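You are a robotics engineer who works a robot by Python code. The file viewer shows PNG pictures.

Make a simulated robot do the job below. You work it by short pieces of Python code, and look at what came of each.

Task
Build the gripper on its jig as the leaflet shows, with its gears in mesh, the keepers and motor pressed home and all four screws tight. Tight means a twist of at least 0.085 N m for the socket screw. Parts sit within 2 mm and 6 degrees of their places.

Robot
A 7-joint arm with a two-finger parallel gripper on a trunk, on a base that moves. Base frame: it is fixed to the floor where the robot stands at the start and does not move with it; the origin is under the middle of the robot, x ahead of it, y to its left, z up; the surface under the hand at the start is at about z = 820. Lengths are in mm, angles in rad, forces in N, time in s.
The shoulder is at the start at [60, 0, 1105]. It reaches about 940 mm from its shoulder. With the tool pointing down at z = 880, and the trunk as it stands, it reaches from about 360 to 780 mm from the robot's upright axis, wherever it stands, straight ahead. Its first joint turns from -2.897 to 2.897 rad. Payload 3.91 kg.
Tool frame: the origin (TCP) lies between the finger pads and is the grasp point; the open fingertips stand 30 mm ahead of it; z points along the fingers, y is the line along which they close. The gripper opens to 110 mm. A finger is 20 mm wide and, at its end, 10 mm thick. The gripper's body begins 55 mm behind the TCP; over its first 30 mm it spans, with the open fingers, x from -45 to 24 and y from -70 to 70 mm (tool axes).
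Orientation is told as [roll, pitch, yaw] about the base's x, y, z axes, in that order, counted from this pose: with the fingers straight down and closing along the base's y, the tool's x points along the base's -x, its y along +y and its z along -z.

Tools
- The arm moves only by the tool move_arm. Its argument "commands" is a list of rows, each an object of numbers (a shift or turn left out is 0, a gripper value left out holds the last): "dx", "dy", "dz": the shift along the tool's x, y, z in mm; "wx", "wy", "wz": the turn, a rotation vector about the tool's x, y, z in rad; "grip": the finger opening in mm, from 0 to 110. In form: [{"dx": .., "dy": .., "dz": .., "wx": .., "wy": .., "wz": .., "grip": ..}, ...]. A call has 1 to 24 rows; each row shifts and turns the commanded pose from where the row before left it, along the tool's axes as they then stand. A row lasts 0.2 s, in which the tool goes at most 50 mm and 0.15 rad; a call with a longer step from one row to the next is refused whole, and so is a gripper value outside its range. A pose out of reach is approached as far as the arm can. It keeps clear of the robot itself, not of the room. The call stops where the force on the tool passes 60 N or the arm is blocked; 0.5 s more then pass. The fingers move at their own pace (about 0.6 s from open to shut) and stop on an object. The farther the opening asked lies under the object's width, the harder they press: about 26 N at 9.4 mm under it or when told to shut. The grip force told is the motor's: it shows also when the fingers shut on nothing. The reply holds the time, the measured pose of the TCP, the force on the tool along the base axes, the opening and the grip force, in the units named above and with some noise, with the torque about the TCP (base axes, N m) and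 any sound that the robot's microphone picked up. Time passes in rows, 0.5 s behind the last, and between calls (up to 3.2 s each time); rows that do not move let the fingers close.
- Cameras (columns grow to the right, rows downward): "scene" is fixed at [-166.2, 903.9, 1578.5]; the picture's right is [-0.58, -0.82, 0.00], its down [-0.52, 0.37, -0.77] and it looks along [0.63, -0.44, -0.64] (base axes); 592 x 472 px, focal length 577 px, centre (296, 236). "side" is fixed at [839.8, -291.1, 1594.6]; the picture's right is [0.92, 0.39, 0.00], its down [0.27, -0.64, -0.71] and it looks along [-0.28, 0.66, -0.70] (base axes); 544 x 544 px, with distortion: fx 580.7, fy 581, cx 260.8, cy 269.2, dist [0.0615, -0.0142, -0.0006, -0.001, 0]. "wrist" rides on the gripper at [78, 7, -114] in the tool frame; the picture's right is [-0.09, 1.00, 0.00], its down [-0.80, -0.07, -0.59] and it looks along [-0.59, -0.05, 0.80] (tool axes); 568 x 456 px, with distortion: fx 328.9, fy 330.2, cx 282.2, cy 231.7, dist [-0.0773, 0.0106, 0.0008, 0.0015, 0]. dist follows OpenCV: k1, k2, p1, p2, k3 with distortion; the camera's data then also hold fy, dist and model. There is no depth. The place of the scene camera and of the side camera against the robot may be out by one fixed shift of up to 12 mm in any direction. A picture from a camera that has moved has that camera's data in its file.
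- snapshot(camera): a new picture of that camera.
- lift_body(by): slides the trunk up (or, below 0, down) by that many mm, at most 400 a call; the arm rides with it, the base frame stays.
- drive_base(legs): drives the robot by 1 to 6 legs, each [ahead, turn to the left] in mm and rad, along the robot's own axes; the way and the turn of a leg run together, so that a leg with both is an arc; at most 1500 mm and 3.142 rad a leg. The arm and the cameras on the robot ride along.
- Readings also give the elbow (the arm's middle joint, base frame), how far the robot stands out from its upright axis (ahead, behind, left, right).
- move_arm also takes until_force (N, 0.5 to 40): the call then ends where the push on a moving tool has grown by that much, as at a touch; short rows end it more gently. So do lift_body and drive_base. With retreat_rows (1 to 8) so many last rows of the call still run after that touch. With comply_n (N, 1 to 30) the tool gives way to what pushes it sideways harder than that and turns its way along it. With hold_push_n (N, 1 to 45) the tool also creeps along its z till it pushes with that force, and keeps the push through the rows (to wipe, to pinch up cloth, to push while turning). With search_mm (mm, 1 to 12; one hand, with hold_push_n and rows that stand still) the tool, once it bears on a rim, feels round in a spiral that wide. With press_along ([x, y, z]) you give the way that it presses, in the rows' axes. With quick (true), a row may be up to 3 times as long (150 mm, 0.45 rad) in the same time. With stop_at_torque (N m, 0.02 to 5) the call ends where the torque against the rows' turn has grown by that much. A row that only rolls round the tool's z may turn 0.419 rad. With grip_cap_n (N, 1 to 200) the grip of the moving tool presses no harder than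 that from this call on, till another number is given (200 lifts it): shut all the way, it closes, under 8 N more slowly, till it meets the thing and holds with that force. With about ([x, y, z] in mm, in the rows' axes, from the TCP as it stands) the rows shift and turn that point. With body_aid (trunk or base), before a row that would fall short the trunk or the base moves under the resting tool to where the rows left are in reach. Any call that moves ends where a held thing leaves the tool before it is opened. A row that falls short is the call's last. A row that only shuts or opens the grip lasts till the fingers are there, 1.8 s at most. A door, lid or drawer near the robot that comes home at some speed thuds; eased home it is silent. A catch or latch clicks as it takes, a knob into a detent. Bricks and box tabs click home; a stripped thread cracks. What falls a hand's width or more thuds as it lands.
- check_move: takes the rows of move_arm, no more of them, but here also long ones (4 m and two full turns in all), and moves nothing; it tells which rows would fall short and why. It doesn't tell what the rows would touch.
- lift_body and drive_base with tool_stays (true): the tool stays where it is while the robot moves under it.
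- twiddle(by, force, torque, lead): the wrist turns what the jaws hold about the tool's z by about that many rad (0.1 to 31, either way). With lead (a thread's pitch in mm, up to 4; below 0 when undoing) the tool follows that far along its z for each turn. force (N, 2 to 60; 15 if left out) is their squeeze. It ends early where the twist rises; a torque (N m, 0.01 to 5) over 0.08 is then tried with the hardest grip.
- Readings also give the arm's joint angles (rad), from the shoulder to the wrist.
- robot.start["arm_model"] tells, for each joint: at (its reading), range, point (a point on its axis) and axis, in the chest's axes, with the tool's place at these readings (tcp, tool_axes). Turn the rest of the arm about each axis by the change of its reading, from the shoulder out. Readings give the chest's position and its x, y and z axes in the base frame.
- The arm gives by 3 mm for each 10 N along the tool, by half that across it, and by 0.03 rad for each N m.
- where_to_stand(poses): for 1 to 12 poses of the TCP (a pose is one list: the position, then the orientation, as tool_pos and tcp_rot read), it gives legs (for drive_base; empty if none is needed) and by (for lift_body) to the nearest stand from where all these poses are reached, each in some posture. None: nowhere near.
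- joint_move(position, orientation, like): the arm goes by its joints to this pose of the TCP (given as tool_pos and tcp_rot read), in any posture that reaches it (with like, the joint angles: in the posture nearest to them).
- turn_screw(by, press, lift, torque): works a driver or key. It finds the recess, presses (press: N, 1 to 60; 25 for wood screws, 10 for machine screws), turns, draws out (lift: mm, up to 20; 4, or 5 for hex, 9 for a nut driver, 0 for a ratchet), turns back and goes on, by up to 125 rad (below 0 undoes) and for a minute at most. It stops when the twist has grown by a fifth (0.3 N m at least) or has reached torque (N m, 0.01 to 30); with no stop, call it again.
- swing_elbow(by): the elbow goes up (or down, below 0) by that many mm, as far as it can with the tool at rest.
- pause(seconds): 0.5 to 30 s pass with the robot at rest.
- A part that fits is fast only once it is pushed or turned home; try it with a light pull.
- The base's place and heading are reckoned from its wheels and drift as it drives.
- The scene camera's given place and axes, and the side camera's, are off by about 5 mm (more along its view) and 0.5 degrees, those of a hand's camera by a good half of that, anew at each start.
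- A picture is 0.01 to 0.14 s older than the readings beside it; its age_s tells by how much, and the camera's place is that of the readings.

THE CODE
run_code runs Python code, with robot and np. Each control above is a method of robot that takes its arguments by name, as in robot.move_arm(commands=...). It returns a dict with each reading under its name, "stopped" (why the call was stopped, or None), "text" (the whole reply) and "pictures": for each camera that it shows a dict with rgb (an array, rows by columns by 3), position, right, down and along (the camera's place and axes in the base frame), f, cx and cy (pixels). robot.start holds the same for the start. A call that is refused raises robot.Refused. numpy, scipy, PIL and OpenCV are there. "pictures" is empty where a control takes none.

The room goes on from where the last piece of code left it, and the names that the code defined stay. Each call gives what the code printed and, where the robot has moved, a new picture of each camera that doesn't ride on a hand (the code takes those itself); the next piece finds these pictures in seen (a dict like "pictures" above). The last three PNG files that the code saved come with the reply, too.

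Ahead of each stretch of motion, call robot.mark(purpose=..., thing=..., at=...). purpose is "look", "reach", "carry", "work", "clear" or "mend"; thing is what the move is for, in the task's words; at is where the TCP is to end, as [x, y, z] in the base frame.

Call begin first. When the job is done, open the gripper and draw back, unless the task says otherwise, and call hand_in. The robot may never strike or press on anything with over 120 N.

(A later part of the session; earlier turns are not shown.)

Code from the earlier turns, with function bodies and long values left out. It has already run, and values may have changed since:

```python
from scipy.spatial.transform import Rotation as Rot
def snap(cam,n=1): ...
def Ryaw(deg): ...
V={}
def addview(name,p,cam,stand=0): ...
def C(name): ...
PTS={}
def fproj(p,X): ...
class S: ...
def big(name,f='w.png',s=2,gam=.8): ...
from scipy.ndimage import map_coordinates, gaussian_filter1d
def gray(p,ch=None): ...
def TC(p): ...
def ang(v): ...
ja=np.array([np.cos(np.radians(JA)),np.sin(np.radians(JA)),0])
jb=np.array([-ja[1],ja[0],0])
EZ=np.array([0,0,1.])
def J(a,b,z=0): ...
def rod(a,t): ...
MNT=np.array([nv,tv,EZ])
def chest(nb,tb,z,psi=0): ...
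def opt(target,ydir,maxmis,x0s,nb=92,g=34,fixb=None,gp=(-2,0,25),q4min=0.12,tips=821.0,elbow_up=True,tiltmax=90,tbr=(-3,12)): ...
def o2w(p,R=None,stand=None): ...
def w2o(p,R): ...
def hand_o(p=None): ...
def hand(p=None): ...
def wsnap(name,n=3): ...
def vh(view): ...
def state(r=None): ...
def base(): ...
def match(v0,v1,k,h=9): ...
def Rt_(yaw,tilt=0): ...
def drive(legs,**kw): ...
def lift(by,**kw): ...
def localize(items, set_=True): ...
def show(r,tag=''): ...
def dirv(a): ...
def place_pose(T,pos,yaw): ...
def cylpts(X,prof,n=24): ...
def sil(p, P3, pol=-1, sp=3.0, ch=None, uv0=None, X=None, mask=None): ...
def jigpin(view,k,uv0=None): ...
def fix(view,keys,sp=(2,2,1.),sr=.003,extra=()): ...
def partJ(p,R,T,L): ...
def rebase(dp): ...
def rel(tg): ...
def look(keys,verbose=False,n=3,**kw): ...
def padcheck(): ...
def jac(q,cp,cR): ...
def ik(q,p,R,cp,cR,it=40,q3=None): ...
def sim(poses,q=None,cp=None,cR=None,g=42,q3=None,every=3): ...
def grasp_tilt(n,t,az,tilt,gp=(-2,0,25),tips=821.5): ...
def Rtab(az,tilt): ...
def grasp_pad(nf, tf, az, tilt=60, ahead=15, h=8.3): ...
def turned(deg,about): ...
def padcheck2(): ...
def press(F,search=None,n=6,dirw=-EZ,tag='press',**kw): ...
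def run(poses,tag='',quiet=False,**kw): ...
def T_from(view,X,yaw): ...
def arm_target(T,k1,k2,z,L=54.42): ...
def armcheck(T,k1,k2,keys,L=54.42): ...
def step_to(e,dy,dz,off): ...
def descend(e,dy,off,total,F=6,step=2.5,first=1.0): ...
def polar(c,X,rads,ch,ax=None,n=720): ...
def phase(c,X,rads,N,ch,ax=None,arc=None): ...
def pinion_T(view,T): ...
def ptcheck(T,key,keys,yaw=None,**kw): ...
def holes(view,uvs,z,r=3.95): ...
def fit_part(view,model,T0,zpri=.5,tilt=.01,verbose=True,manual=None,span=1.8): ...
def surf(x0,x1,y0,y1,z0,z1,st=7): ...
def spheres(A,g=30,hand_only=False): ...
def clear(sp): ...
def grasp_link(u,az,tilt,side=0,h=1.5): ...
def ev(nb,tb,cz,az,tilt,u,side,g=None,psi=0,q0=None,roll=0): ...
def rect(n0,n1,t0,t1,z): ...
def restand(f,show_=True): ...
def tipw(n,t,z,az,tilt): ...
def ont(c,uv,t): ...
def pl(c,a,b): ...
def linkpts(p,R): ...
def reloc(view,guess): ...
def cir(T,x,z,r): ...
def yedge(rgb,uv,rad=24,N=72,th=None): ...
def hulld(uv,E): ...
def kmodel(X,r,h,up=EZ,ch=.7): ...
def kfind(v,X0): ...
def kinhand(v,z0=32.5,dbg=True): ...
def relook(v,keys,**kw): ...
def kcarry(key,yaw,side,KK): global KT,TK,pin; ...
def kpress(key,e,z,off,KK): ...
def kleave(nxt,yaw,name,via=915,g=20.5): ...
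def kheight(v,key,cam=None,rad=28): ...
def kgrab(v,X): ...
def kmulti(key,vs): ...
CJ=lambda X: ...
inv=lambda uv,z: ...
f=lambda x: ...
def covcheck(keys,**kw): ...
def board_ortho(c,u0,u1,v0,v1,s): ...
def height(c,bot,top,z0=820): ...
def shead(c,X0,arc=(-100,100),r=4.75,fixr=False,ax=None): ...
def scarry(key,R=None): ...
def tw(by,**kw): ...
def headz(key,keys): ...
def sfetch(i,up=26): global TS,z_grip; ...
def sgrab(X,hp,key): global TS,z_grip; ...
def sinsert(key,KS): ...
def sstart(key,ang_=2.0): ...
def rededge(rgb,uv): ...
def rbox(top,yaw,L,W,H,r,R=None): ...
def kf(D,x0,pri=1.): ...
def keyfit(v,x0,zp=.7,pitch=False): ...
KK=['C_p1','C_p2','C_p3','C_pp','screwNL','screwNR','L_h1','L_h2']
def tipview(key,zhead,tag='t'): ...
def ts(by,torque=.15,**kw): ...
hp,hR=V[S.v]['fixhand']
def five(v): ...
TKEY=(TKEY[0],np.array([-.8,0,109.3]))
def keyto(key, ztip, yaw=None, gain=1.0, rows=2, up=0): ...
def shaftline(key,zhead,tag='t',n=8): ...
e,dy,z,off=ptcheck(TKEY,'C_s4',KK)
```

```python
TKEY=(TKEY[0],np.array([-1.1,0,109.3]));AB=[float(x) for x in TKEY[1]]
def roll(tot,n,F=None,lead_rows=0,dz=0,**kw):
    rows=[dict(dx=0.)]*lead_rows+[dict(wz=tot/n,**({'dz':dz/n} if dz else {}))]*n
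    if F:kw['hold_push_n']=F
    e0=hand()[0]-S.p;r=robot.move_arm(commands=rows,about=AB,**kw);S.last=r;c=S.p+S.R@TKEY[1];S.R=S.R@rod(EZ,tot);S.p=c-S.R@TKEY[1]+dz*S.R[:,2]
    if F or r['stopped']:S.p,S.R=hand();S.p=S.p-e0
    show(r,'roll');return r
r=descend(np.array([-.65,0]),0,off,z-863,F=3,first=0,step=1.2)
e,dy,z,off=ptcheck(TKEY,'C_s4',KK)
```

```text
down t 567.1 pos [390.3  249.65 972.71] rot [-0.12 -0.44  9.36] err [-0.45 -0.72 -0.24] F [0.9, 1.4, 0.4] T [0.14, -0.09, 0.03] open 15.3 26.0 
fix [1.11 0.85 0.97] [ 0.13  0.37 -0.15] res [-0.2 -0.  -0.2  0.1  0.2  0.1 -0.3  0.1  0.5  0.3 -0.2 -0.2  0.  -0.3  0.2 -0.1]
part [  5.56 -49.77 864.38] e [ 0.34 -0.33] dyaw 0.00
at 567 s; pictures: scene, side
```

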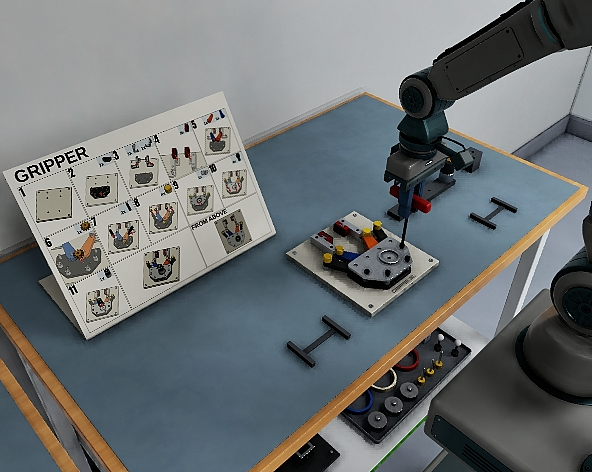

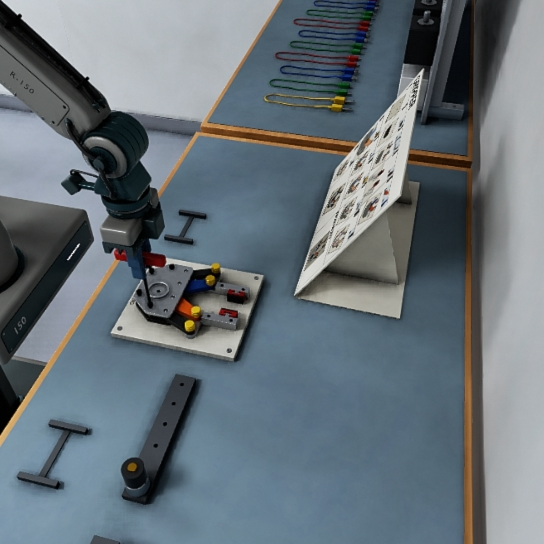

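```python
robot.mark(purpose='work',thing='socket screw',at=[float(x) for x in PTS['C_s4']+[0,0,112]])
def stroke(tot,rate=.35,F=4,T=.15,dz=0):
    n=max(3,int(np.ceil(abs(tot)/rate+.9)));w=np.ones(n);w[0]=.55;w[-1]=.55;w*=1/w.sum()
    out=None;y0=S.R.copy();e0=hand()[0]-S.p;j0=S.last["joints allow a turn about the tool's z of"]
    kw={}
    if F:kw['hold_push_n']=F
    if T:kw['stop_at_torque']=T
    r=robot.move_arm(commands=[dict(wz=float(tot*x),**({'dz':float(dz*x)} if dz else {})) for x in w],about=AB,**kw);S.last=r
    c=S.p+S.R@TKEY[1];S.R=S.R@rod(EZ,tot);S.p=c-S.R@TKEY[1]+dz*S.R[:,2]
    if r['stopped']:S.p,S.R=hand()
    elif F:S.p[2]=hand()[0][2]-e0[2]-.3*F
    show(r,'stroke');print('   q',np.round(r['joint angles'],2),r["joints allow a turn about the tool's z of"]);return r
r=stroke(np.pi)
e,dy,z,off=ptcheck(TKEY,'C_s4',KK);big(S.v)
```

```text
stroke t 569.6 pos [392.95 248.96 970.94] rot [   0.26   -0.2  -166.96] err [ 0.03 -1.77  0.96] F [-1.4, -0.1, 3.4] T [0.03, 0.18, 0.03] open 15.3 26.3 
   > out of reach, approached as far as the arm can: row 10 (row 10: joint 7 at its end (1 is at the shoulder); short by 0.0 mm and 0.07 rad)
   q [-0.14  0.07 -0.18  2.25  0.01  0.83  3.02] [0.0, -5.934]
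   screwNR [ 1.36 -1.29  0.  ] r 3.85 res 0.13 DROPPED
fix [1.49 2.3  0.62] [ 0.28  0.01 -0.06] res [ 0.1  0.4  0.1  0.  -0.1 -0.2  0.3 -0.1 -0.6 -0.1]
part [  6.01 -49.7  862.27] e [-0.11 -0.4 ] dyaw 0.00
at 570 s; pictures: scene, side, w.png
```

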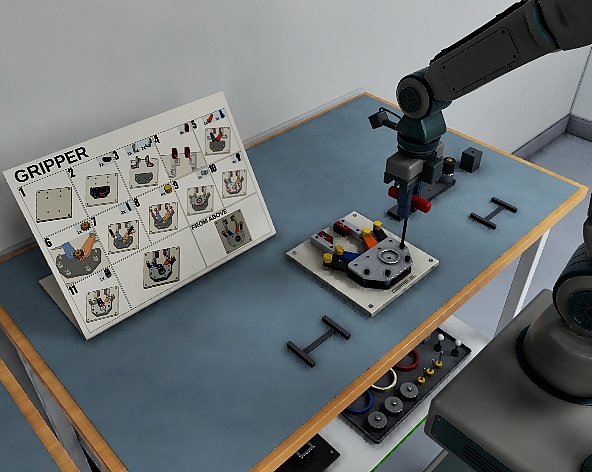

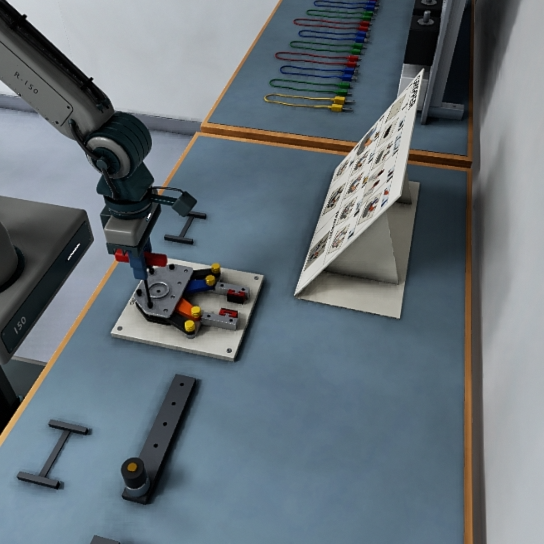

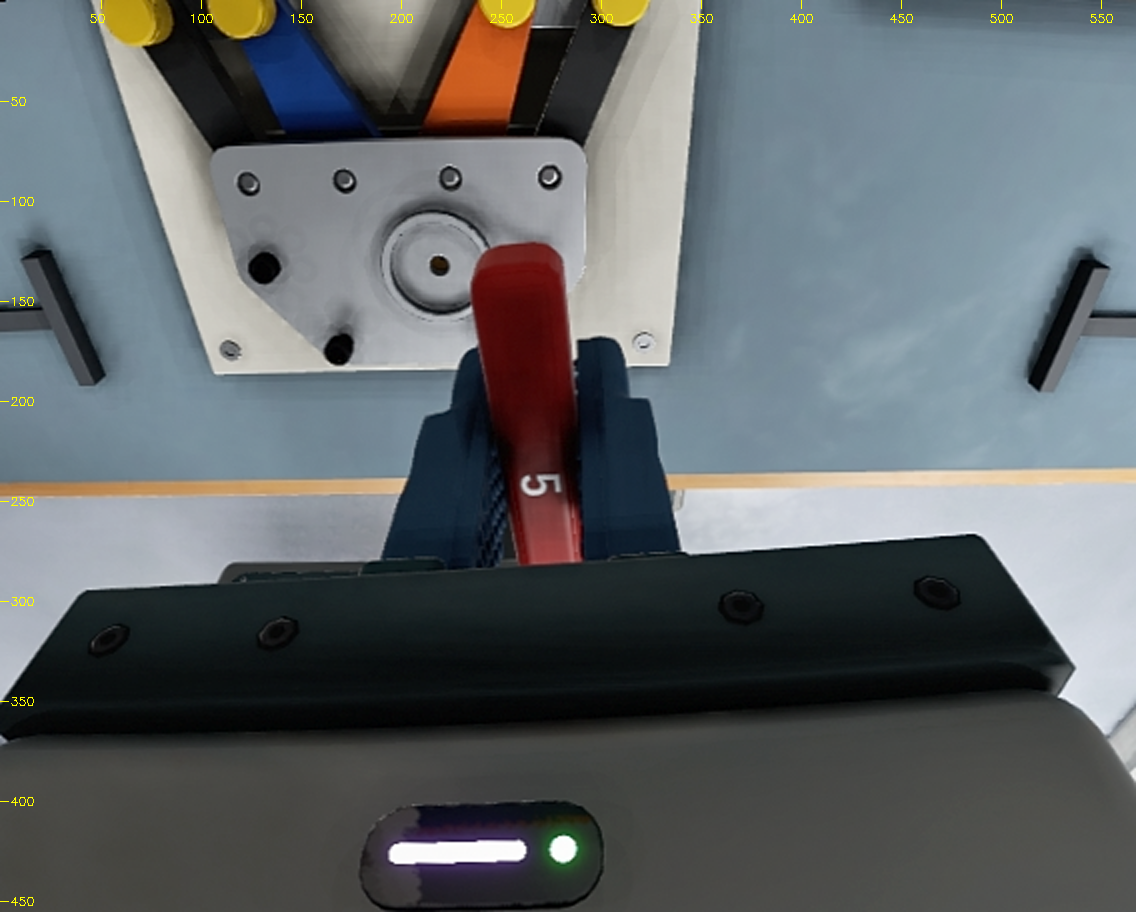

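```python
PTS['C_s4']=J(5.8,-49.8,856)
KK=['C_p1','C_p2','C_p3','C_p4','C_pp','screwNL','screwNR','L_h1','L_h2','R_h1','R_h2']
def visible(keys):
    # leave out what the handle, the fingers or the gripper's body hide
    hp,hR=hand();tc=TC(V[S.v]);out=[]
    for k in keys:
        u,v=fproj(tc,(hR.T@(PTS[k]+S.fo*0-hp))[None])[0];m=9
        if not(10<u<558 and 8<v<262):continue
        if 236-m<u<284+m and v>121-m:continue
        if v>168-m and 228-(v-168)*.36-m<u<313+(v-168)*.27+m:continue
        out.append(k)
    return out
def kcheck(key):
    e,dy,z,off=ptcheck(TKEY,key,visible(KK));hR=V[S.v]['fixhand'][1];return e,z,off,ang(-hR[:,0])
wrap=lambda a:(a+180)%360-180
def backstroke(back=5.236+.05,up=8.):
    n=int(np.ceil(back/.41+.9));w=np.ones(n);w[0]=.55;w[-1]=.55;w/=w.sum()
    r=robot.move_arm(commands=[dict(dz=-up*.55),dict(dz=-up*.45)]+[dict(wz=float(-back*x)) for x in w],about=AB);S.last=r
    c=S.p+S.R@TKEY[1]-up*S.R[:,2];S.R=S.R@rod(EZ,-back);S.p=c-S.R@TKEY[1];show(r,'back');print('   q',np.round(r['joint angles'],2),r["joints allow a turn about the tool's z of"])
y_end=ang(-V[S.v]['fixhand'][1][:,0]);z_bot=z
backstroke()
e,z,off,y=kcheck('C_s4');dy=wrap(y_end+303-y);print('yaw to go',dy)
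```

```text
back t 573.2 pos [392.67 247.9  978.87] rot [ -0.18   0.33 136.26] err [ 0.15 -1.85  0.89] F [0.6, -0.2, -1.0] T [-0.02, -0.01, 0.01] open 15.3 26.0 
   q [ 0.06  0.05  0.02  2.24 -0.    0.84 -2.26] [5.236, -0.698]
fix [1.74 1.39 1.1 ] [-0.07 -0.02 -0.17] res [-0.1 -0.2 -0.1 -0.  -0.   0.1  0.1  0.1  0.   0.2  0.3  0.2  0.2  0.  -0.1 -0.1 -0.2 -0.2]
part [  7.08 -51.13 870.67] e [-1.28  1.33] dyaw 0.00
yaw to go -0.11031881635184959
at 573 s; pictures: scene, side
```

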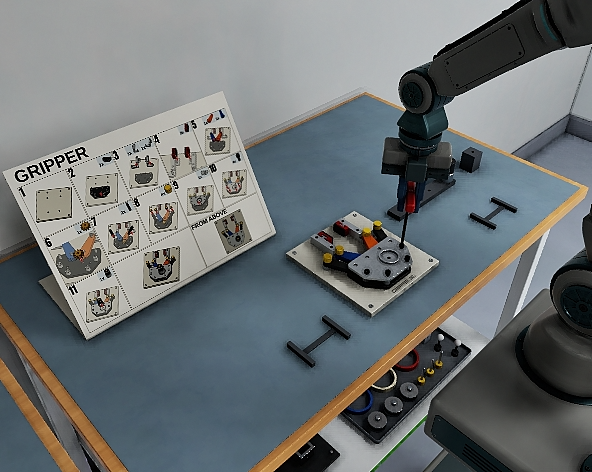

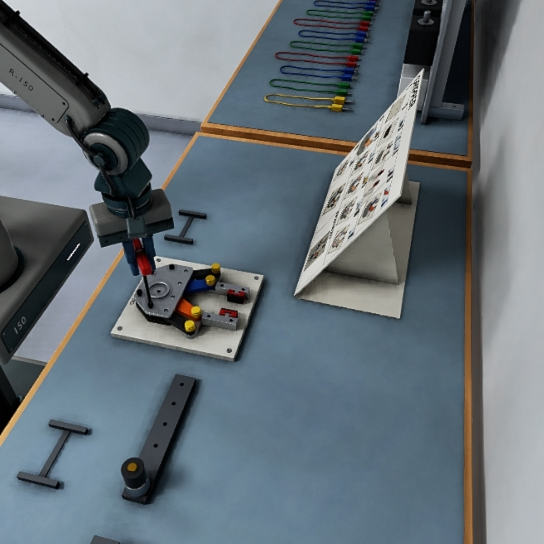

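```python
S.R=hand()[1]
def kin(key,e,z,off,dy,z_bot):
    pn,Rn=step_to(e*.9,dy,0,off);tot=z-z_bot+.8;zs=[max(0.,z-z_bot-6.5)]+list(np.linspace(max(0.,z-z_bot-6.5),tot,6)[1:])
    run([(pn-k*EZ,Rn,None) for k in zs],'in',until_force=3.5)
    return kcheck(key)
e,z,off,y=kin('C_s4',e,z,off,dy,z_bot)
```

```text
in t 574.7 pos [391.37 249.77 974.61] rot [ -0.23   0.45 136.27] err [ 0.17 -0.99  0.89] F [0.1, 0.3, -1.4] T [-0.02, -0.04, 0.01] open 15.3 25.5 STOP: stopped in row 5: the force on the tool changed by as much as was asked; the commanded pose now lies on the row's line, as far along as the tool got
fix [1.74 0.74 0.22] [-0.1   0.19 -0.15] res [-0.  -0.  -0.1 -0.  -0.3  0.  -0.4 -0.2  0.2  0.3  0.3  0.2  0.1  0.1  0.3  0.1 -0.1 -0.3]
part [  5.79 -49.85 865.53] e [0.01 0.05] dyaw 0.00
at 575 s; pictures: scene, side
```

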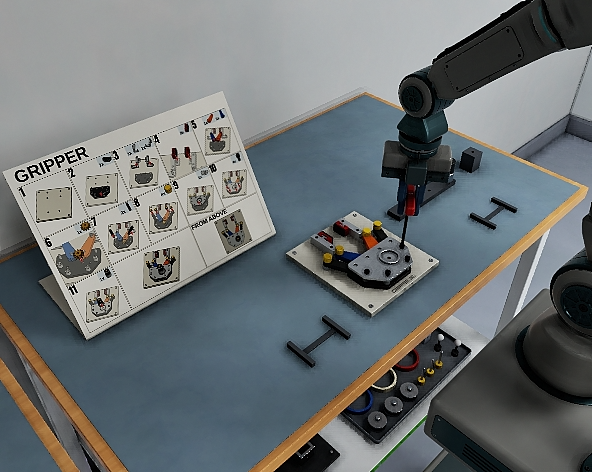

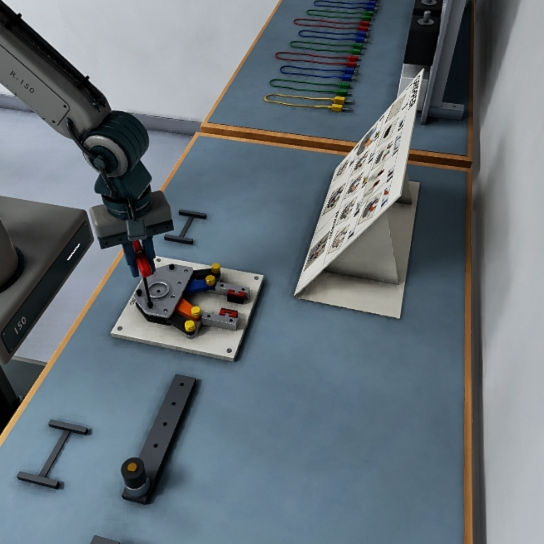

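```python
def stroke(tot,rate=.35,F=4,T=.15,pre=(0,.06,.12)):
    rest=tot-sum(pre);n=max(2,int(np.ceil(rest/rate+.45)));w=np.ones(n);w[-1]=.55;w*=rest/w.sum();w=np.r_[pre,w];assert len(w)<=24
    e0=hand()[0]-S.p;j0=S.last['joint angles'][6]
    r=robot.move_arm(commands=[dict(wz=float(x)) for x in w],about=AB,hold_push_n=F,stop_at_torque=T);S.last=r
    S.p,S.R=hand();S.p=S.p-e0*[1,1,0]-[0,0,.3*F]
    show(r,'stroke');print('   turned %.2f'%(r['joint angles'][6]-j0),'q',np.round(r['joint angles'],2),r["joints allow a turn about the tool's z of"]);return r
r=stroke(5.1)
e,z,off,y=kcheck('C_s4')
```

```text
stroke t 578.8 pos [392.31 248.68 970.34] rot [   0.36    0.31 -156.1 ] err [ 0.17 -0.99  1.2 ] F [0.9, -0.9, 4.2] T [-0.13, -0.11, 0.05] open 15.3 25.9 
   turned 5.09 q [-0.16  0.06 -0.2   2.26  0.01  0.81  2.83] [0.175, -5.76]
   screwNL [ 1.11 -3.95  0.  ] r 4.54 res 0.25 DROPPED
fix [1.36 3.57 0.58] [ 0.11 -0.03  0.25] res [-0.1  0.2  0.   0.1 -0.2 -0.1  0.1 -0.1  0.2 -0.1]
part [  6.55 -49.12 861.61] e [-0.75 -0.68] dyaw 0.00
at 579 s; pictures: scene, side
```

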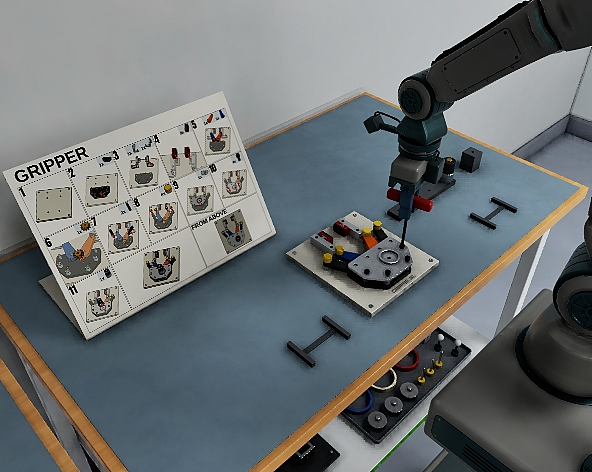

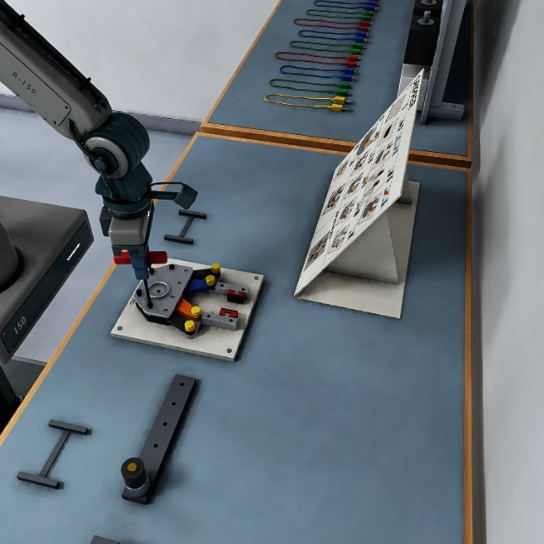

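```python
import io,contextlib
def quiet(f,*a,**k):
    b=io.StringIO()
    with contextlib.redirect_stdout(b):out=f(*a,**k)
    L=[l for l in b.getvalue().split('\n') if l.startswith(('part','stroke','in t','   turned','   >','align')) ]
    print('\n'.join(l[:190] for l in L));return out
def cycle(key,z_bot,y_end,tot=5.26,slow=False):
    backstroke(5.236+.025,up=7.2)
    e,z,off,y=kcheck(key);dy=wrap(y_end+301.5-y)
    e,z,off,y=kin(key,e,z,off,dy,z_bot)
    if z>z_bot+2 and np.linalg.norm(e)>.8:
        run([(*step_to(e*.9,0,0,off),None)],'align');e,z,off,y=kcheck(key)
    room=S.last["joints allow a turn about the tool's z of"][0]-.1;tot=min(tot,room)
    if slow:
        r=stroke(tot/2,rate=.16)
        if not r['stopped']:r=stroke(tot/2,rate=.16,pre=(.08,))
    else:r=stroke(tot)
    e,z,off,y=kcheck(key);return r,e,z,y
for i in range(3):
    zb=z;r,e,z,y=quiet(cycle,'C_s4',z,y);print('== depth',z,'advance',zb-z)
    if r['stopped'] or z>zb+.6 or z<858.9:break
```

```text
part [  5.42 -49.3  868.  ] e [ 0.38 -0.5 ] dyaw 0.00
in t 584.1 pos [391.88 248.33 971.33] rot [ -0.32   0.45 145.49] err [-0.51  0.09  2.18] F [0.7, 0.2, 3.5] T [0.04, -0.01, -0.02] open 15.3 25.9 
part [  6.5  -49.94 862.26] e [-0.7   0.14] dyaw 0.00
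stroke t 588.2 pos [391.74 250.1  971.16] rot [   0.6     0.28 -155.62] err [-0.51  0.09  1.2 ] F [0.5, -0.4, 2.9] T [0.02, -0.04, 0.02] open 15.3 26.0 
   turned 5.25 q [-0.19  0.07 -0.23  2.26  0.01  0.81  2.83] [0.175, -5.76]
part [  6.65 -49.34 861.24] e [-0.85 -0.46] dyaw 0.00
== depth 861.2435896590257 advance 0.3706407120050699
part [  5.56 -50.44 866.96] e [0.24 0.64] dyaw 0.00
in t 593.8 pos [390.36 248.28 970.17] rot [ -0.14   0.55 146.28] err [-1.86 -1.31 -0.59] F [0.1, -1.0, 0.8] T [-0.08, 0.03, -0.01] open 15.3 25.6 STOP: stopped in row 6: the force on the too
part [  6.51 -50.05 861.54] e [-0.71  0.25] dyaw 0.00
stroke t 597.8 pos [391.32 250.58 969.51] rot [   0.77    0.68 -155.36] err [-1.86 -1.31  1.2 ] F [1.8, -1.3, 3.5] T [-0.2, -0.09, -0.02] open 15.3 26.2 
   turned 5.25 q [-0.2   0.06 -0.24  2.27  0.01  0.8   2.82] [0.175, -5.76]
part [  6.78 -49.21 860.24] e [-0.98 -0.59] dyaw 0.00
== depth 860.2407199358154 advance 1.002869723210324
part [  6.13 -48.56 867.06] e [-0.33 -1.24] dyaw 0.00
in t 603.4 pos [391.03 248.67 969.36] rot [ -0.01   1.   146.66] err [-1.82 -1.06 -0.45] F [-0.3, -0.7, 1.2] T [0.0, -0.03, 0.0] open 15.3 26.1 STOP: stopped in row 6: the force on the tool 
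part [  6.67 -50.17 860.54] e [-0.87  0.37] dyaw 0.00
stroke t 607.5 pos [392.61 250.91 969.41] rot [   0.36    0.33 -155.01] err [-1.82 -1.06  1.2 ] F [-0.1, -0.3, 3.6] T [0.0, -0.02, -0.01] open 15.3 26.1 
   turned 5.24 q [-0.21  0.07 -0.25  2.26  0.02  0.8   2.81] [0.175, -5.76]
part [  6.82 -49.28 859.37] e [-1.02 -0.52] dyaw 0.00
== depth 859.3683073427137 advance 0.8724125931016715
at 608 s; pictures: scene, side
```

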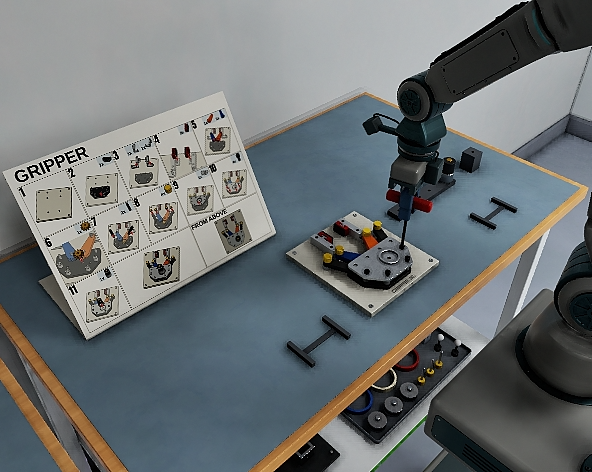

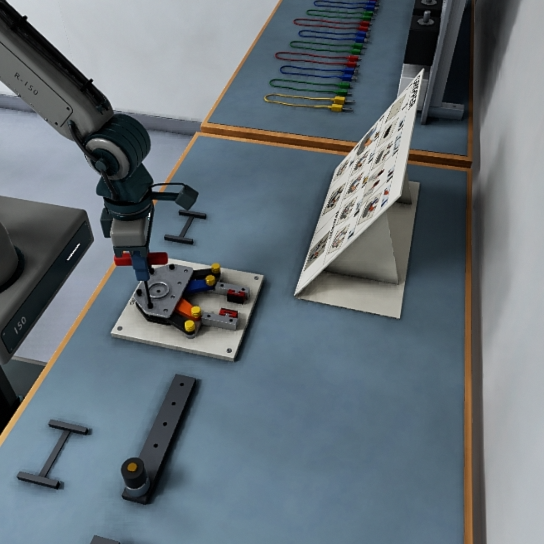

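```python
TKEY=(TKEY[0],np.array([-.6,0,109.3]));AB=[float(x) for x in TKEY[1]];PTS['C_s4']=J(6.1,-49.8,856)
def kin(key,e,z,off,dy,z_bot):
    hp,hR=V[S.v]['fixhand'];Rt=Ryaw(ang(-hR[:,0])+dy);dR=Rt@hR.T;Rn=dR@S.R
    pn=S.p+(hR-Rt)@TKEY[1]+.9*(e[0]*ja+e[1]*jb);tot=z-z_bot+.8;z0=max(0.,z-z_bot-6.5)
    run([(pn-k*EZ,Rn,None) for k in np.linspace(z0,tot,6)],'in',until_force=3.5)
    return kcheck(key)
def cycle(key,z_bot,y_end,tot=5.26,rate=.35):
    backstroke(5.236+.025,up=7.2)
    e,z,off,y=kcheck(key);dy=wrap(y_end+301.5-y)
    e,z,off,y=kin(key,e,z,off,dy,z_bot)
    if z>z_bot+2 and np.linalg.norm(e)>.8:
        run([(*step_to(e*.9,0,0,off),None)],'align');e,z,off,y=kcheck(key)
    room=S.last["joints allow a turn about the tool's z of"][0]-.1;tot=min(tot,room)
    if rate<.24:
        r=stroke(tot/2,rate=rate,pre=(0,.06))
        if not r['stopped']:r=stroke(tot/2,rate=rate,pre=(.08,))
    else:r=stroke(tot,rate=rate)
    e,z,off,y=kcheck(key);return r,e,z,y
for rate in(.25,.14):
    zb=z;r,e,z,y=quiet(cycle,'C_s4',z,y,rate=rate);print('== depth',z,'advance',zb-z)
    if r['stopped'] or z>zb+.6:break
print(r['text'])
```

```text
part [  6.63 -50.   865.21] e [-0.53  0.2 ] dyaw 0.00
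in t 612.7 pos [390.47 250.52 968.77] rot [ -0.08   0.85 146.49] err [-3.74 -0.69 -0.01] F [0.8, -1.5, 1.8] T [-0.11, -0.17, -0.02] open 15.3 25.9 
part [  6.95 -50.54 860.15] e [-0.85  0.74] dyaw 0.00
stroke t 618.1 pos [392.45 250.38 968.65] rot [   0.43    0.45 -147.38] err [-3.74 -0.69  1.2 ] F [0.4, -1.0, 0.1] T [-0.03, -0.06, -0.02] open 15.3 26.0 STOP: stopped in row 24: the torque 
   turned 5.11 q [-0.22  0.07 -0.26  2.26  0.02  0.8   2.67] [0.349, -5.585]
part [  7.21 -49.11 858.77] e [-1.11 -0.69] dyaw 0.00
== depth 858.7728305875049 advance 0.5954767552087787
t: 618.1
tool_pos: [411.3, 253.3, 968.0]
tcp_rot: [0.009, 0.006, -2.584]
ft_force: [0.4, -1.0, 0.1]
ft_torque: [-0.03, -0.06, -0.02]
opening: 15.3
grasp_force: 26.0
joint angles: [-0.216, 0.07, -0.26, 2.265, 0.017, 0.799, 2.674]
elbow: [130.3, 231.5, 1387.4]
joints allow a turn about the tool's z of: [0.349, -5.585]
trunk travel left (down, up): [-456.0, 154.0]
robot x, y, heading: [13.6, 204.9, 0.139]
stands out: [503.0, 250.0, 265.0, 258.0]
chest position: [9.9, 208.3, 1010.6]
chest axes: [[0.9899, 0.1416, 0.0], [-0.1416, 0.9899, 0.0], [0.0, 0.0, 1.0]]
stopped in row 24: the torque grew by the amount asked; the commanded pose is now the measured one
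at 618 s; pictures: scene, side
```

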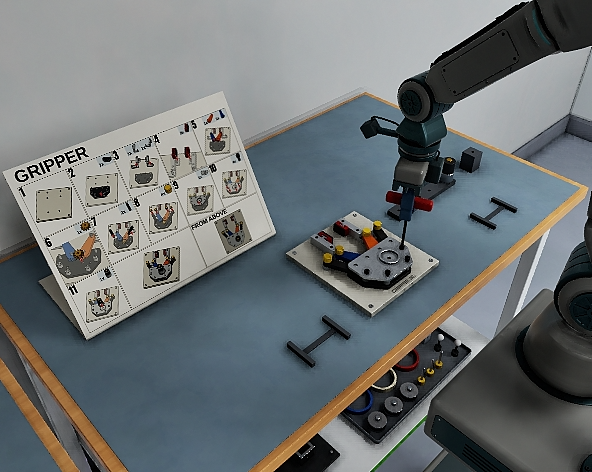

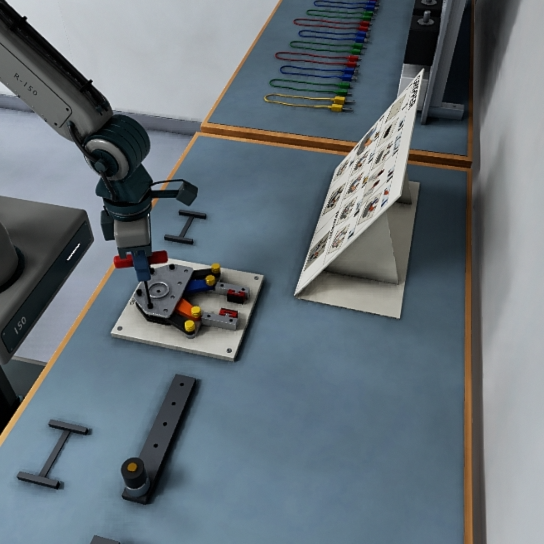

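```python
def prove(step=.05,nmax=8,goal=.14):
    log=[]
    for i in range(nmax):
        if S.last["joints allow a turn about the tool's z of"][0]<step+.02:print('no room');break
        r=robot.move_arm(commands=[dict(wz=step)],about=AB);S.last=r;S.R=S.R@rod(EZ,step)
        log.append(r['ft_torque'][2]);print('q7 %.3f'%r['joint angles'][6],'T',r['ft_torque'],'F',r['ft_force'],'open',r['opening'],r.get('heard'))
        if log[-1]>=goal:break
    return log
log=prove(.07,4)
```

```text
q7 2.733 T [0.04, 0.03, 0.16] F [0.3, -1.7, -0.1] open 15.3 None
at 619 s; pictures: scene, side
```

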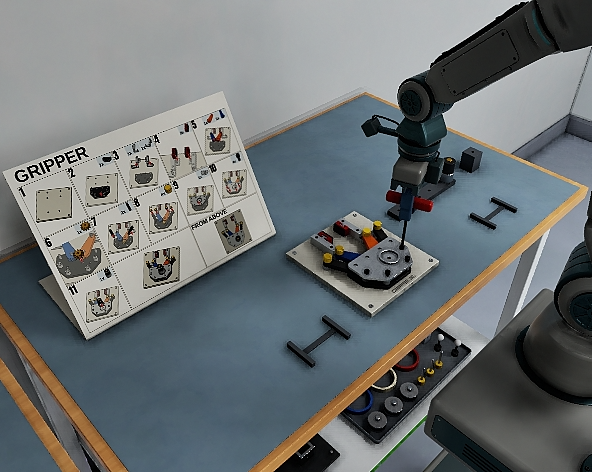

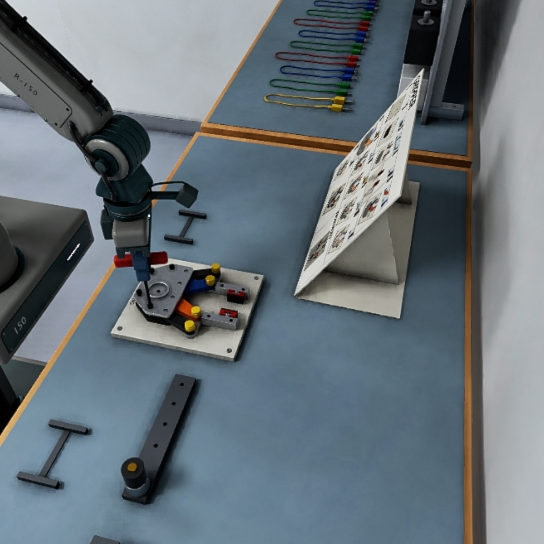

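```python
def keymove(key,ztip=871.5,q7=-2.5):
    robot.mark(purpose='carry',thing='hex key',at=[float(x) for x in np.r_[PTS[key][:2],ztip+109.3]])
    e,z,off,y=kcheck(S.key);hp,hR=V[S.v]['fixhand'];S.key=key;S.R=hand()[1]
    back=S.last['joint angles'][6]-q7;up=ztip+1-z;d=(PTS[key]-(hp+hR@TKEY[1]))*[1,1,0]
    rows=[dict(wz=-.08,dz=-2.)]+[dict(dz=-(up-2)/2)]*2;R=S.R@rod(EZ,-.08);back-=.08
    n=int(np.ceil(back/.41+.9));w=np.ones(n);w[0]=.55;w[-1]=.55;w/=w.sum();rr=[];R1=R.copy()
    for x in w:
        l=R1.T@d*x;rr.append(dict(dx=float(l[0]),dy=float(l[1]),dz=float(l[2]),wz=float(-back*x)));R1=R1@rod(EZ,-back*x)
    try:r=robot.move_arm(commands=rows+rr,about=AB)
    except robot.Refused as ex:
        print('refused',str(ex)[:150]);l=R.T@d;m=max(2,int(np.linalg.norm(d)/25+1))
        r=robot.move_arm(commands=rows+[dict(dx=float(l[0]/m),dy=float(l[1]/m),dz=float(l[2]/m))]*m+[dict(wz=float(-back*x)) for x in w],about=AB)
    S.last=r;S.p,S.R=hand();show(r,'move');print('   q',np.round(r['joint angles'],2),r["joints allow a turn about the tool's z of"])
    robot.mark(purpose='work',thing='socket screw',at=[float(x) for x in np.r_[PTS[key][:2],858.5+109.3]])
    return kcheck(key)
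S.key='C_s4';PTS['C_s3']=J(-23.9,-28.05,856)
e,z,off,y=keymove('C_s3');big(S.v)
```

```text
fix [2.3  2.02 0.77] [ 0.44 -0.02 -0.02] res [ 0.   0.6  0.   0.3 -0.1 -0.1  0.1 -0.4  0.4  0.  -0.7 -0.4]
part [  7.18 -49.14 858.47] e [-1.08 -0.66] dyaw 0.00
refused row 5 steps farther than a row can; nothing moved
move t 623.1 pos [356.71 266.44 982.44] rot [ -0.02   0.64 148.85] err [0. 0. 0.] F [0.8, -1.0, -0.5] T [0.04, -0.02, -0.01] open 15.3 25.7 
   q [-0.32 -0.03 -0.28  2.33 -0.02  0.83 -2.39] [5.411, -0.524]
fix [3.37 1.83 0.21] [-0.1   0.36 -0.07] res [ 0.3  0.2  0.   0.2 -0.4  0.  -0.4 -0.5 -0.  -0.4 -0.6  0.1  0.5  0.4  0.4  0.2  0.1 -0.1]
part [-24.25 -28.15 873.35] e [0.35 0.1 ] dyaw 0.00
at 623 s; pictures: scene, side, w.png
```

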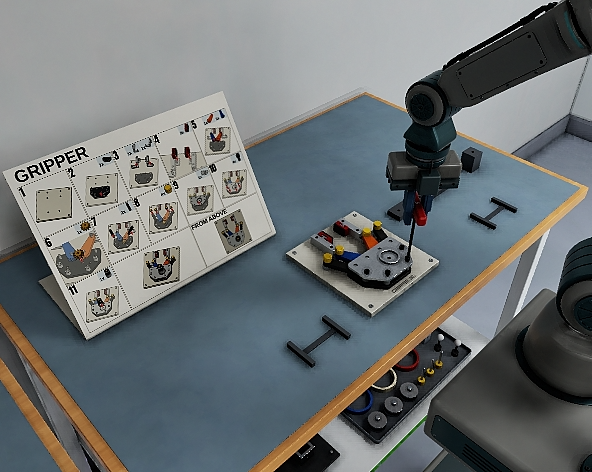

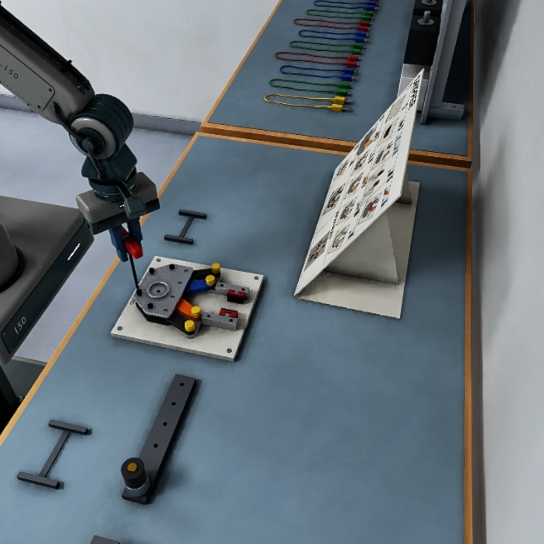

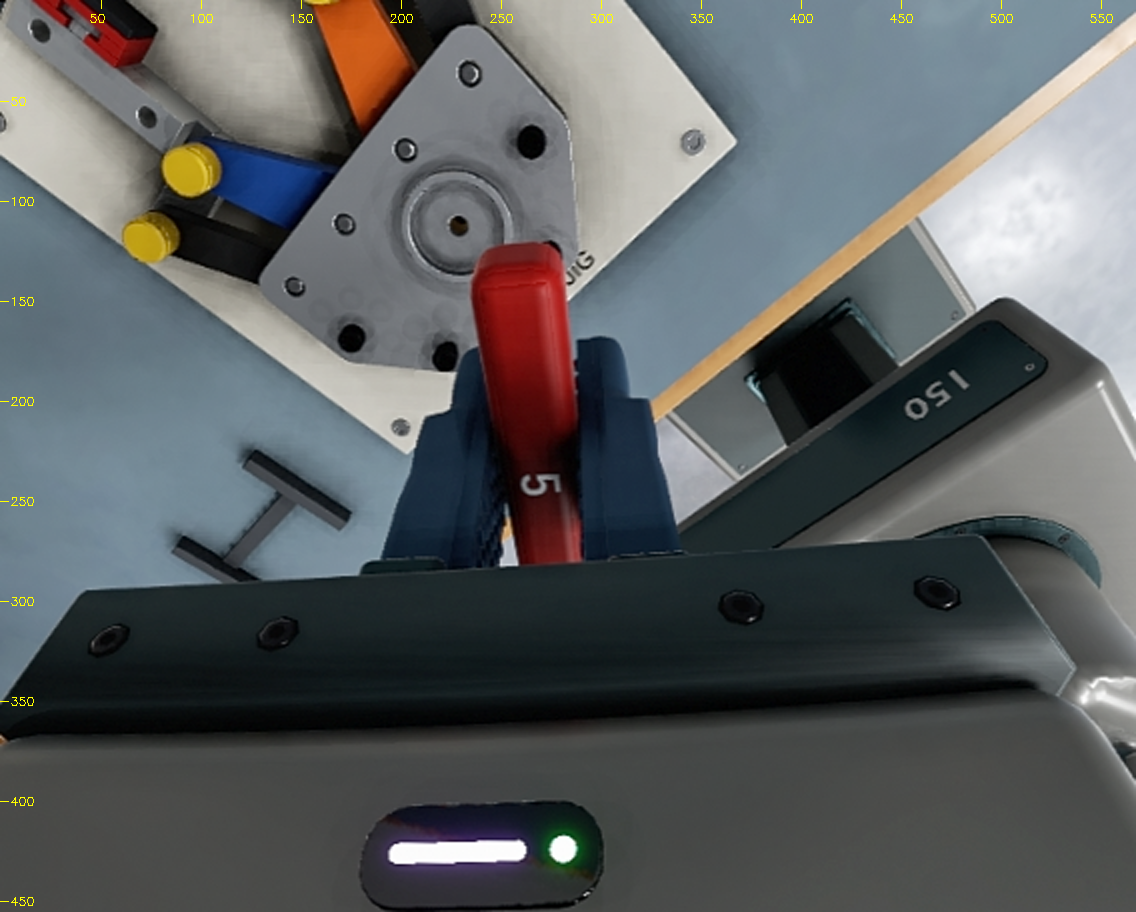

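```python
TKEY=(TKEY[0],np.array([-1.65,0,109.3]));AB=[float(x) for x in TKEY[1]];PTS['C_s3']=J(-23.8,-27.85,856)
def first(key,z_bot=863.,rate=.35):
    e,z,off,y=kcheck(key)
    e,z,off,y=kin(key,e,z,off,0,z_bot)
    if z>z_bot+2 and np.linalg.norm(e)>.7:
        run([(*step_to(e*.9,0,0,off),None)],'align');e,z,off,y=kcheck(key)
    tot=min(5.3,S.last["joints allow a turn about the tool's z of"][0]-.15)
    r=stroke(tot,rate=rate,pre=(0,.06,.12) if z<z_bot+1.5 else (0,.08,.15,.2,.2,.2,.2));e,z,off,y=kcheck(key);return r,e,z,y
r,e,z,y=quiet(first,'C_s3')
```

```text
part [-25.05 -27.48 873.34] e [ 1.25 -0.37] dyaw 0.00
in t 624.6 pos [359.96 265.67 975.4 ] rot [ -0.13   0.09 148.65] err [1.69 0.17 0.  ] F [0.3, 0.8, 1.3] T [-0.01, 0.02, -0.02] open 15.3 25.4 STOP: stopped in row 5: the force on the tool ch
part [-23.72 -27.79 866.59] e [-0.08 -0.06] dyaw 0.00
stroke t 629.1 pos [359.22 266.16 974.05] rot [   0.22    0.31 -152.82] err [1.69 0.17 1.2 ] F [-0.5, -1.1, 3.3] T [-0.15, 0.03, -0.01] open 15.3 25.9 
   turned 5.27 q [-0.2  -0.01 -0.16  2.34 -0.    0.81  2.86] [0.0, -5.76]
part [-23.5  -27.28 865.71] e [-0.3  -0.57] dyaw 0.00
at 629 s; pictures: scene, side
```

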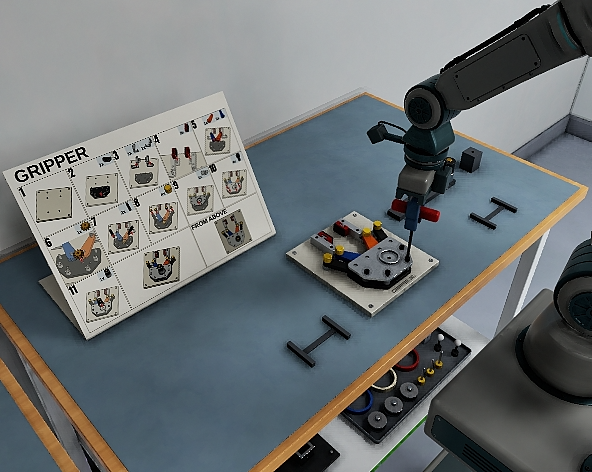

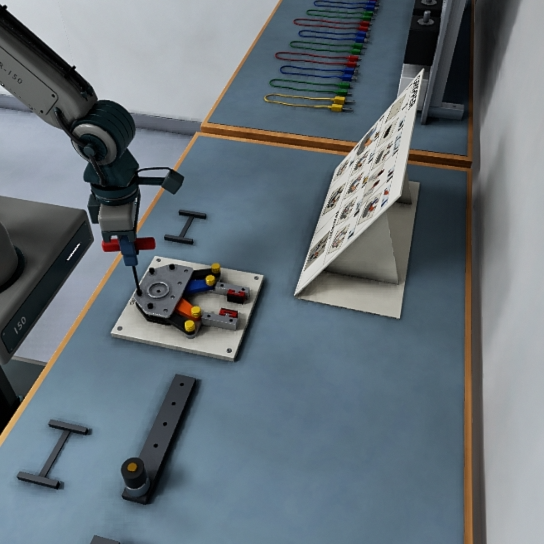

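```python
def cycle(key,z_now,y_end,insock,tot=5.26,rate=.35,extra=None):
    ex=1.5 if insock else (extra if extra is not None else 17.)
    backstroke(5.236+np.radians(ex),up=7.2 if insock else 4.2)
    e,z,off,y=kcheck(key);dy=wrap(y_end+300+ex-y);z_bot=z_now if insock else z_now-3.6
    e,z,off,y=kin(key,e,z,off,dy,z_bot)
    if z>z_bot+2 and np.linalg.norm(e)>.8:
        run([(*step_to(e*.9,0,0,off),None)],'align');e,z,off,y=kcheck(key)
    room=S.last["joints allow a turn about the tool's z of"][0];tot=min(tot,2.8-S.last['joint angles'][6])
    if rate<.24:
        k=int(np.ceil(tot/(rate*21)))
        for i in range(k):
            r=stroke(tot/k,rate=rate,pre=(0,.06) if i==0 else (.07,),T=.13)
            if r['stopped']:break
    else:r=stroke(tot,rate=rate)
    e,z,off,y=kcheck(key);return r,e,z,y,tot
turned_=2+5.27;ins=False
for i in range(4):
    zb=z;r,e,z,y,tot=quiet(cycle,'C_s3',z,y,ins,tot=5.26 if ins else 5.5);turned_+=tot
    ins=z<866.6-(turned_-2)/6.283-2;print('== depth %.2f advance %.2f turned %.1f in socket'%(z,zb-z,turned_),ins)
    if r['stopped'] or turned_>24.5 or np.linalg.norm(e)>1.6:break
```

```text
part [-22.8  -28.57 867.97] e [-1.    0.72] dyaw 0.00
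in t 634.6 pos [361.02 266.3  974.1 ] rot [  0.04   0.22 164.32] err [3.96 0.5  0.  ] F [0.3, -0.7, -0.9] T [0.01, -0.06, 0.03] open 15.3 26.2 STOP: stopped in row 6: the force on the tool c
part [-23.52 -27.85 865.49] e [-0.28  0.  ] dyaw 0.00
stroke t 638.8 pos [360.86 269.32 971.29] rot [   0.38    0.12 -149.59] err [3.96 0.5  1.2 ] F [2.4, 0.2, 2.1] T [-0.04, -0.22, 0.02] open 15.3 25.5 
   turned 5.49 q [-0.16 -0.   -0.13  2.34 -0.01  0.8   2.81] [0.175, -5.76]
part [-22.94 -25.76 863.5 ] e [-0.86 -2.09] dyaw 0.00
== depth 863.50 advance 2.21 turned 12.7 in socket False
at 639 s; pictures: scene, side
```

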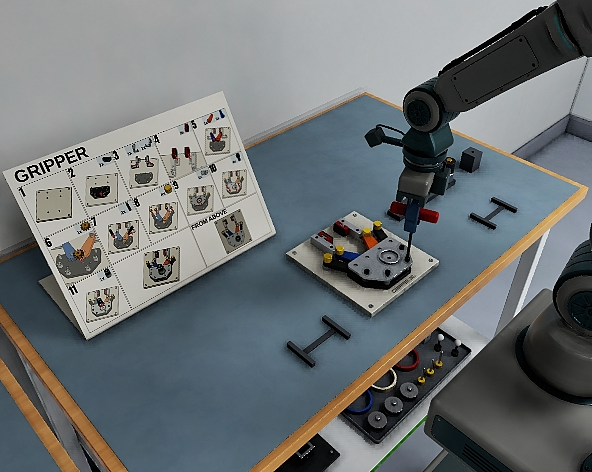

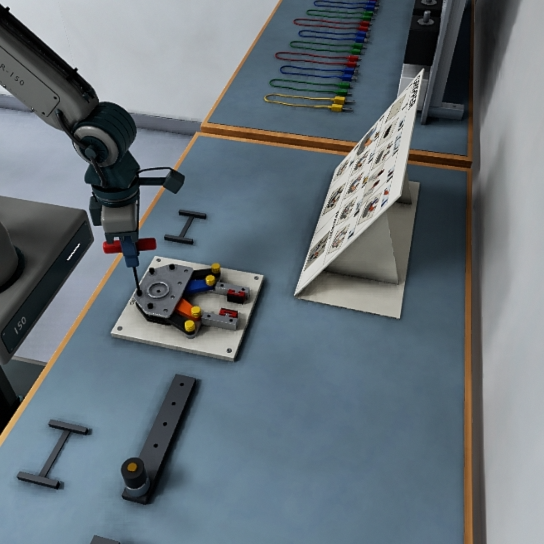

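```python
e,z,off,y=kcheck('C_s3');print(visible(KK));shaftline('C_s3',865.5);tipview('C_s3',865.5);five(S.v);big(S.v);print(r['text'][:260])
```

```text
fix [1.25 2.31 1.5 ] [ 0.03  0.19 -0.01] res [ 0.3  0.6 -0.2 -0.2 -0.2 -0.8  0.6 -0.2 -0.3 -0.1  0.   1.1]
part [-22.94 -25.77 863.49] e [-0.86 -2.08] dyaw 0.00
['C_p2', 'C_p3', 'C_p4', 'C_pp', 'screwNL', 'screwNR']
scene normal [0.85 0.52 0.  ] shaft -1.58 (sd 0.47) head [-0.5 -0.5 -0.6 -0.7] pp -0.09
side normal [0.85 0.52 0.  ] shaft -1.46 (sd 0.57) head [-1.1  0.3  0.1  0.1] pp -0.18
5 at [269.9 241.7] near end 121.23266806722688
t: 638.8
tool_pos: [380.2, 272.6, 970.9]
tcp_rot: [0.004, 0.0, -2.624]
ft_force: [2.4, 0.2, 2.1]
ft_torque: [-0.04, -0.22, 0.02]
opening: 15.3
grasp_force: 25.5
joint angles: [-0.162, -0.003, -0.126, 2.337, -0.007, 0.805, 2.808]
elbow: [106.0, 222.9, 1391.8]
j
at 639 s; pictures: a.png, w.png
```

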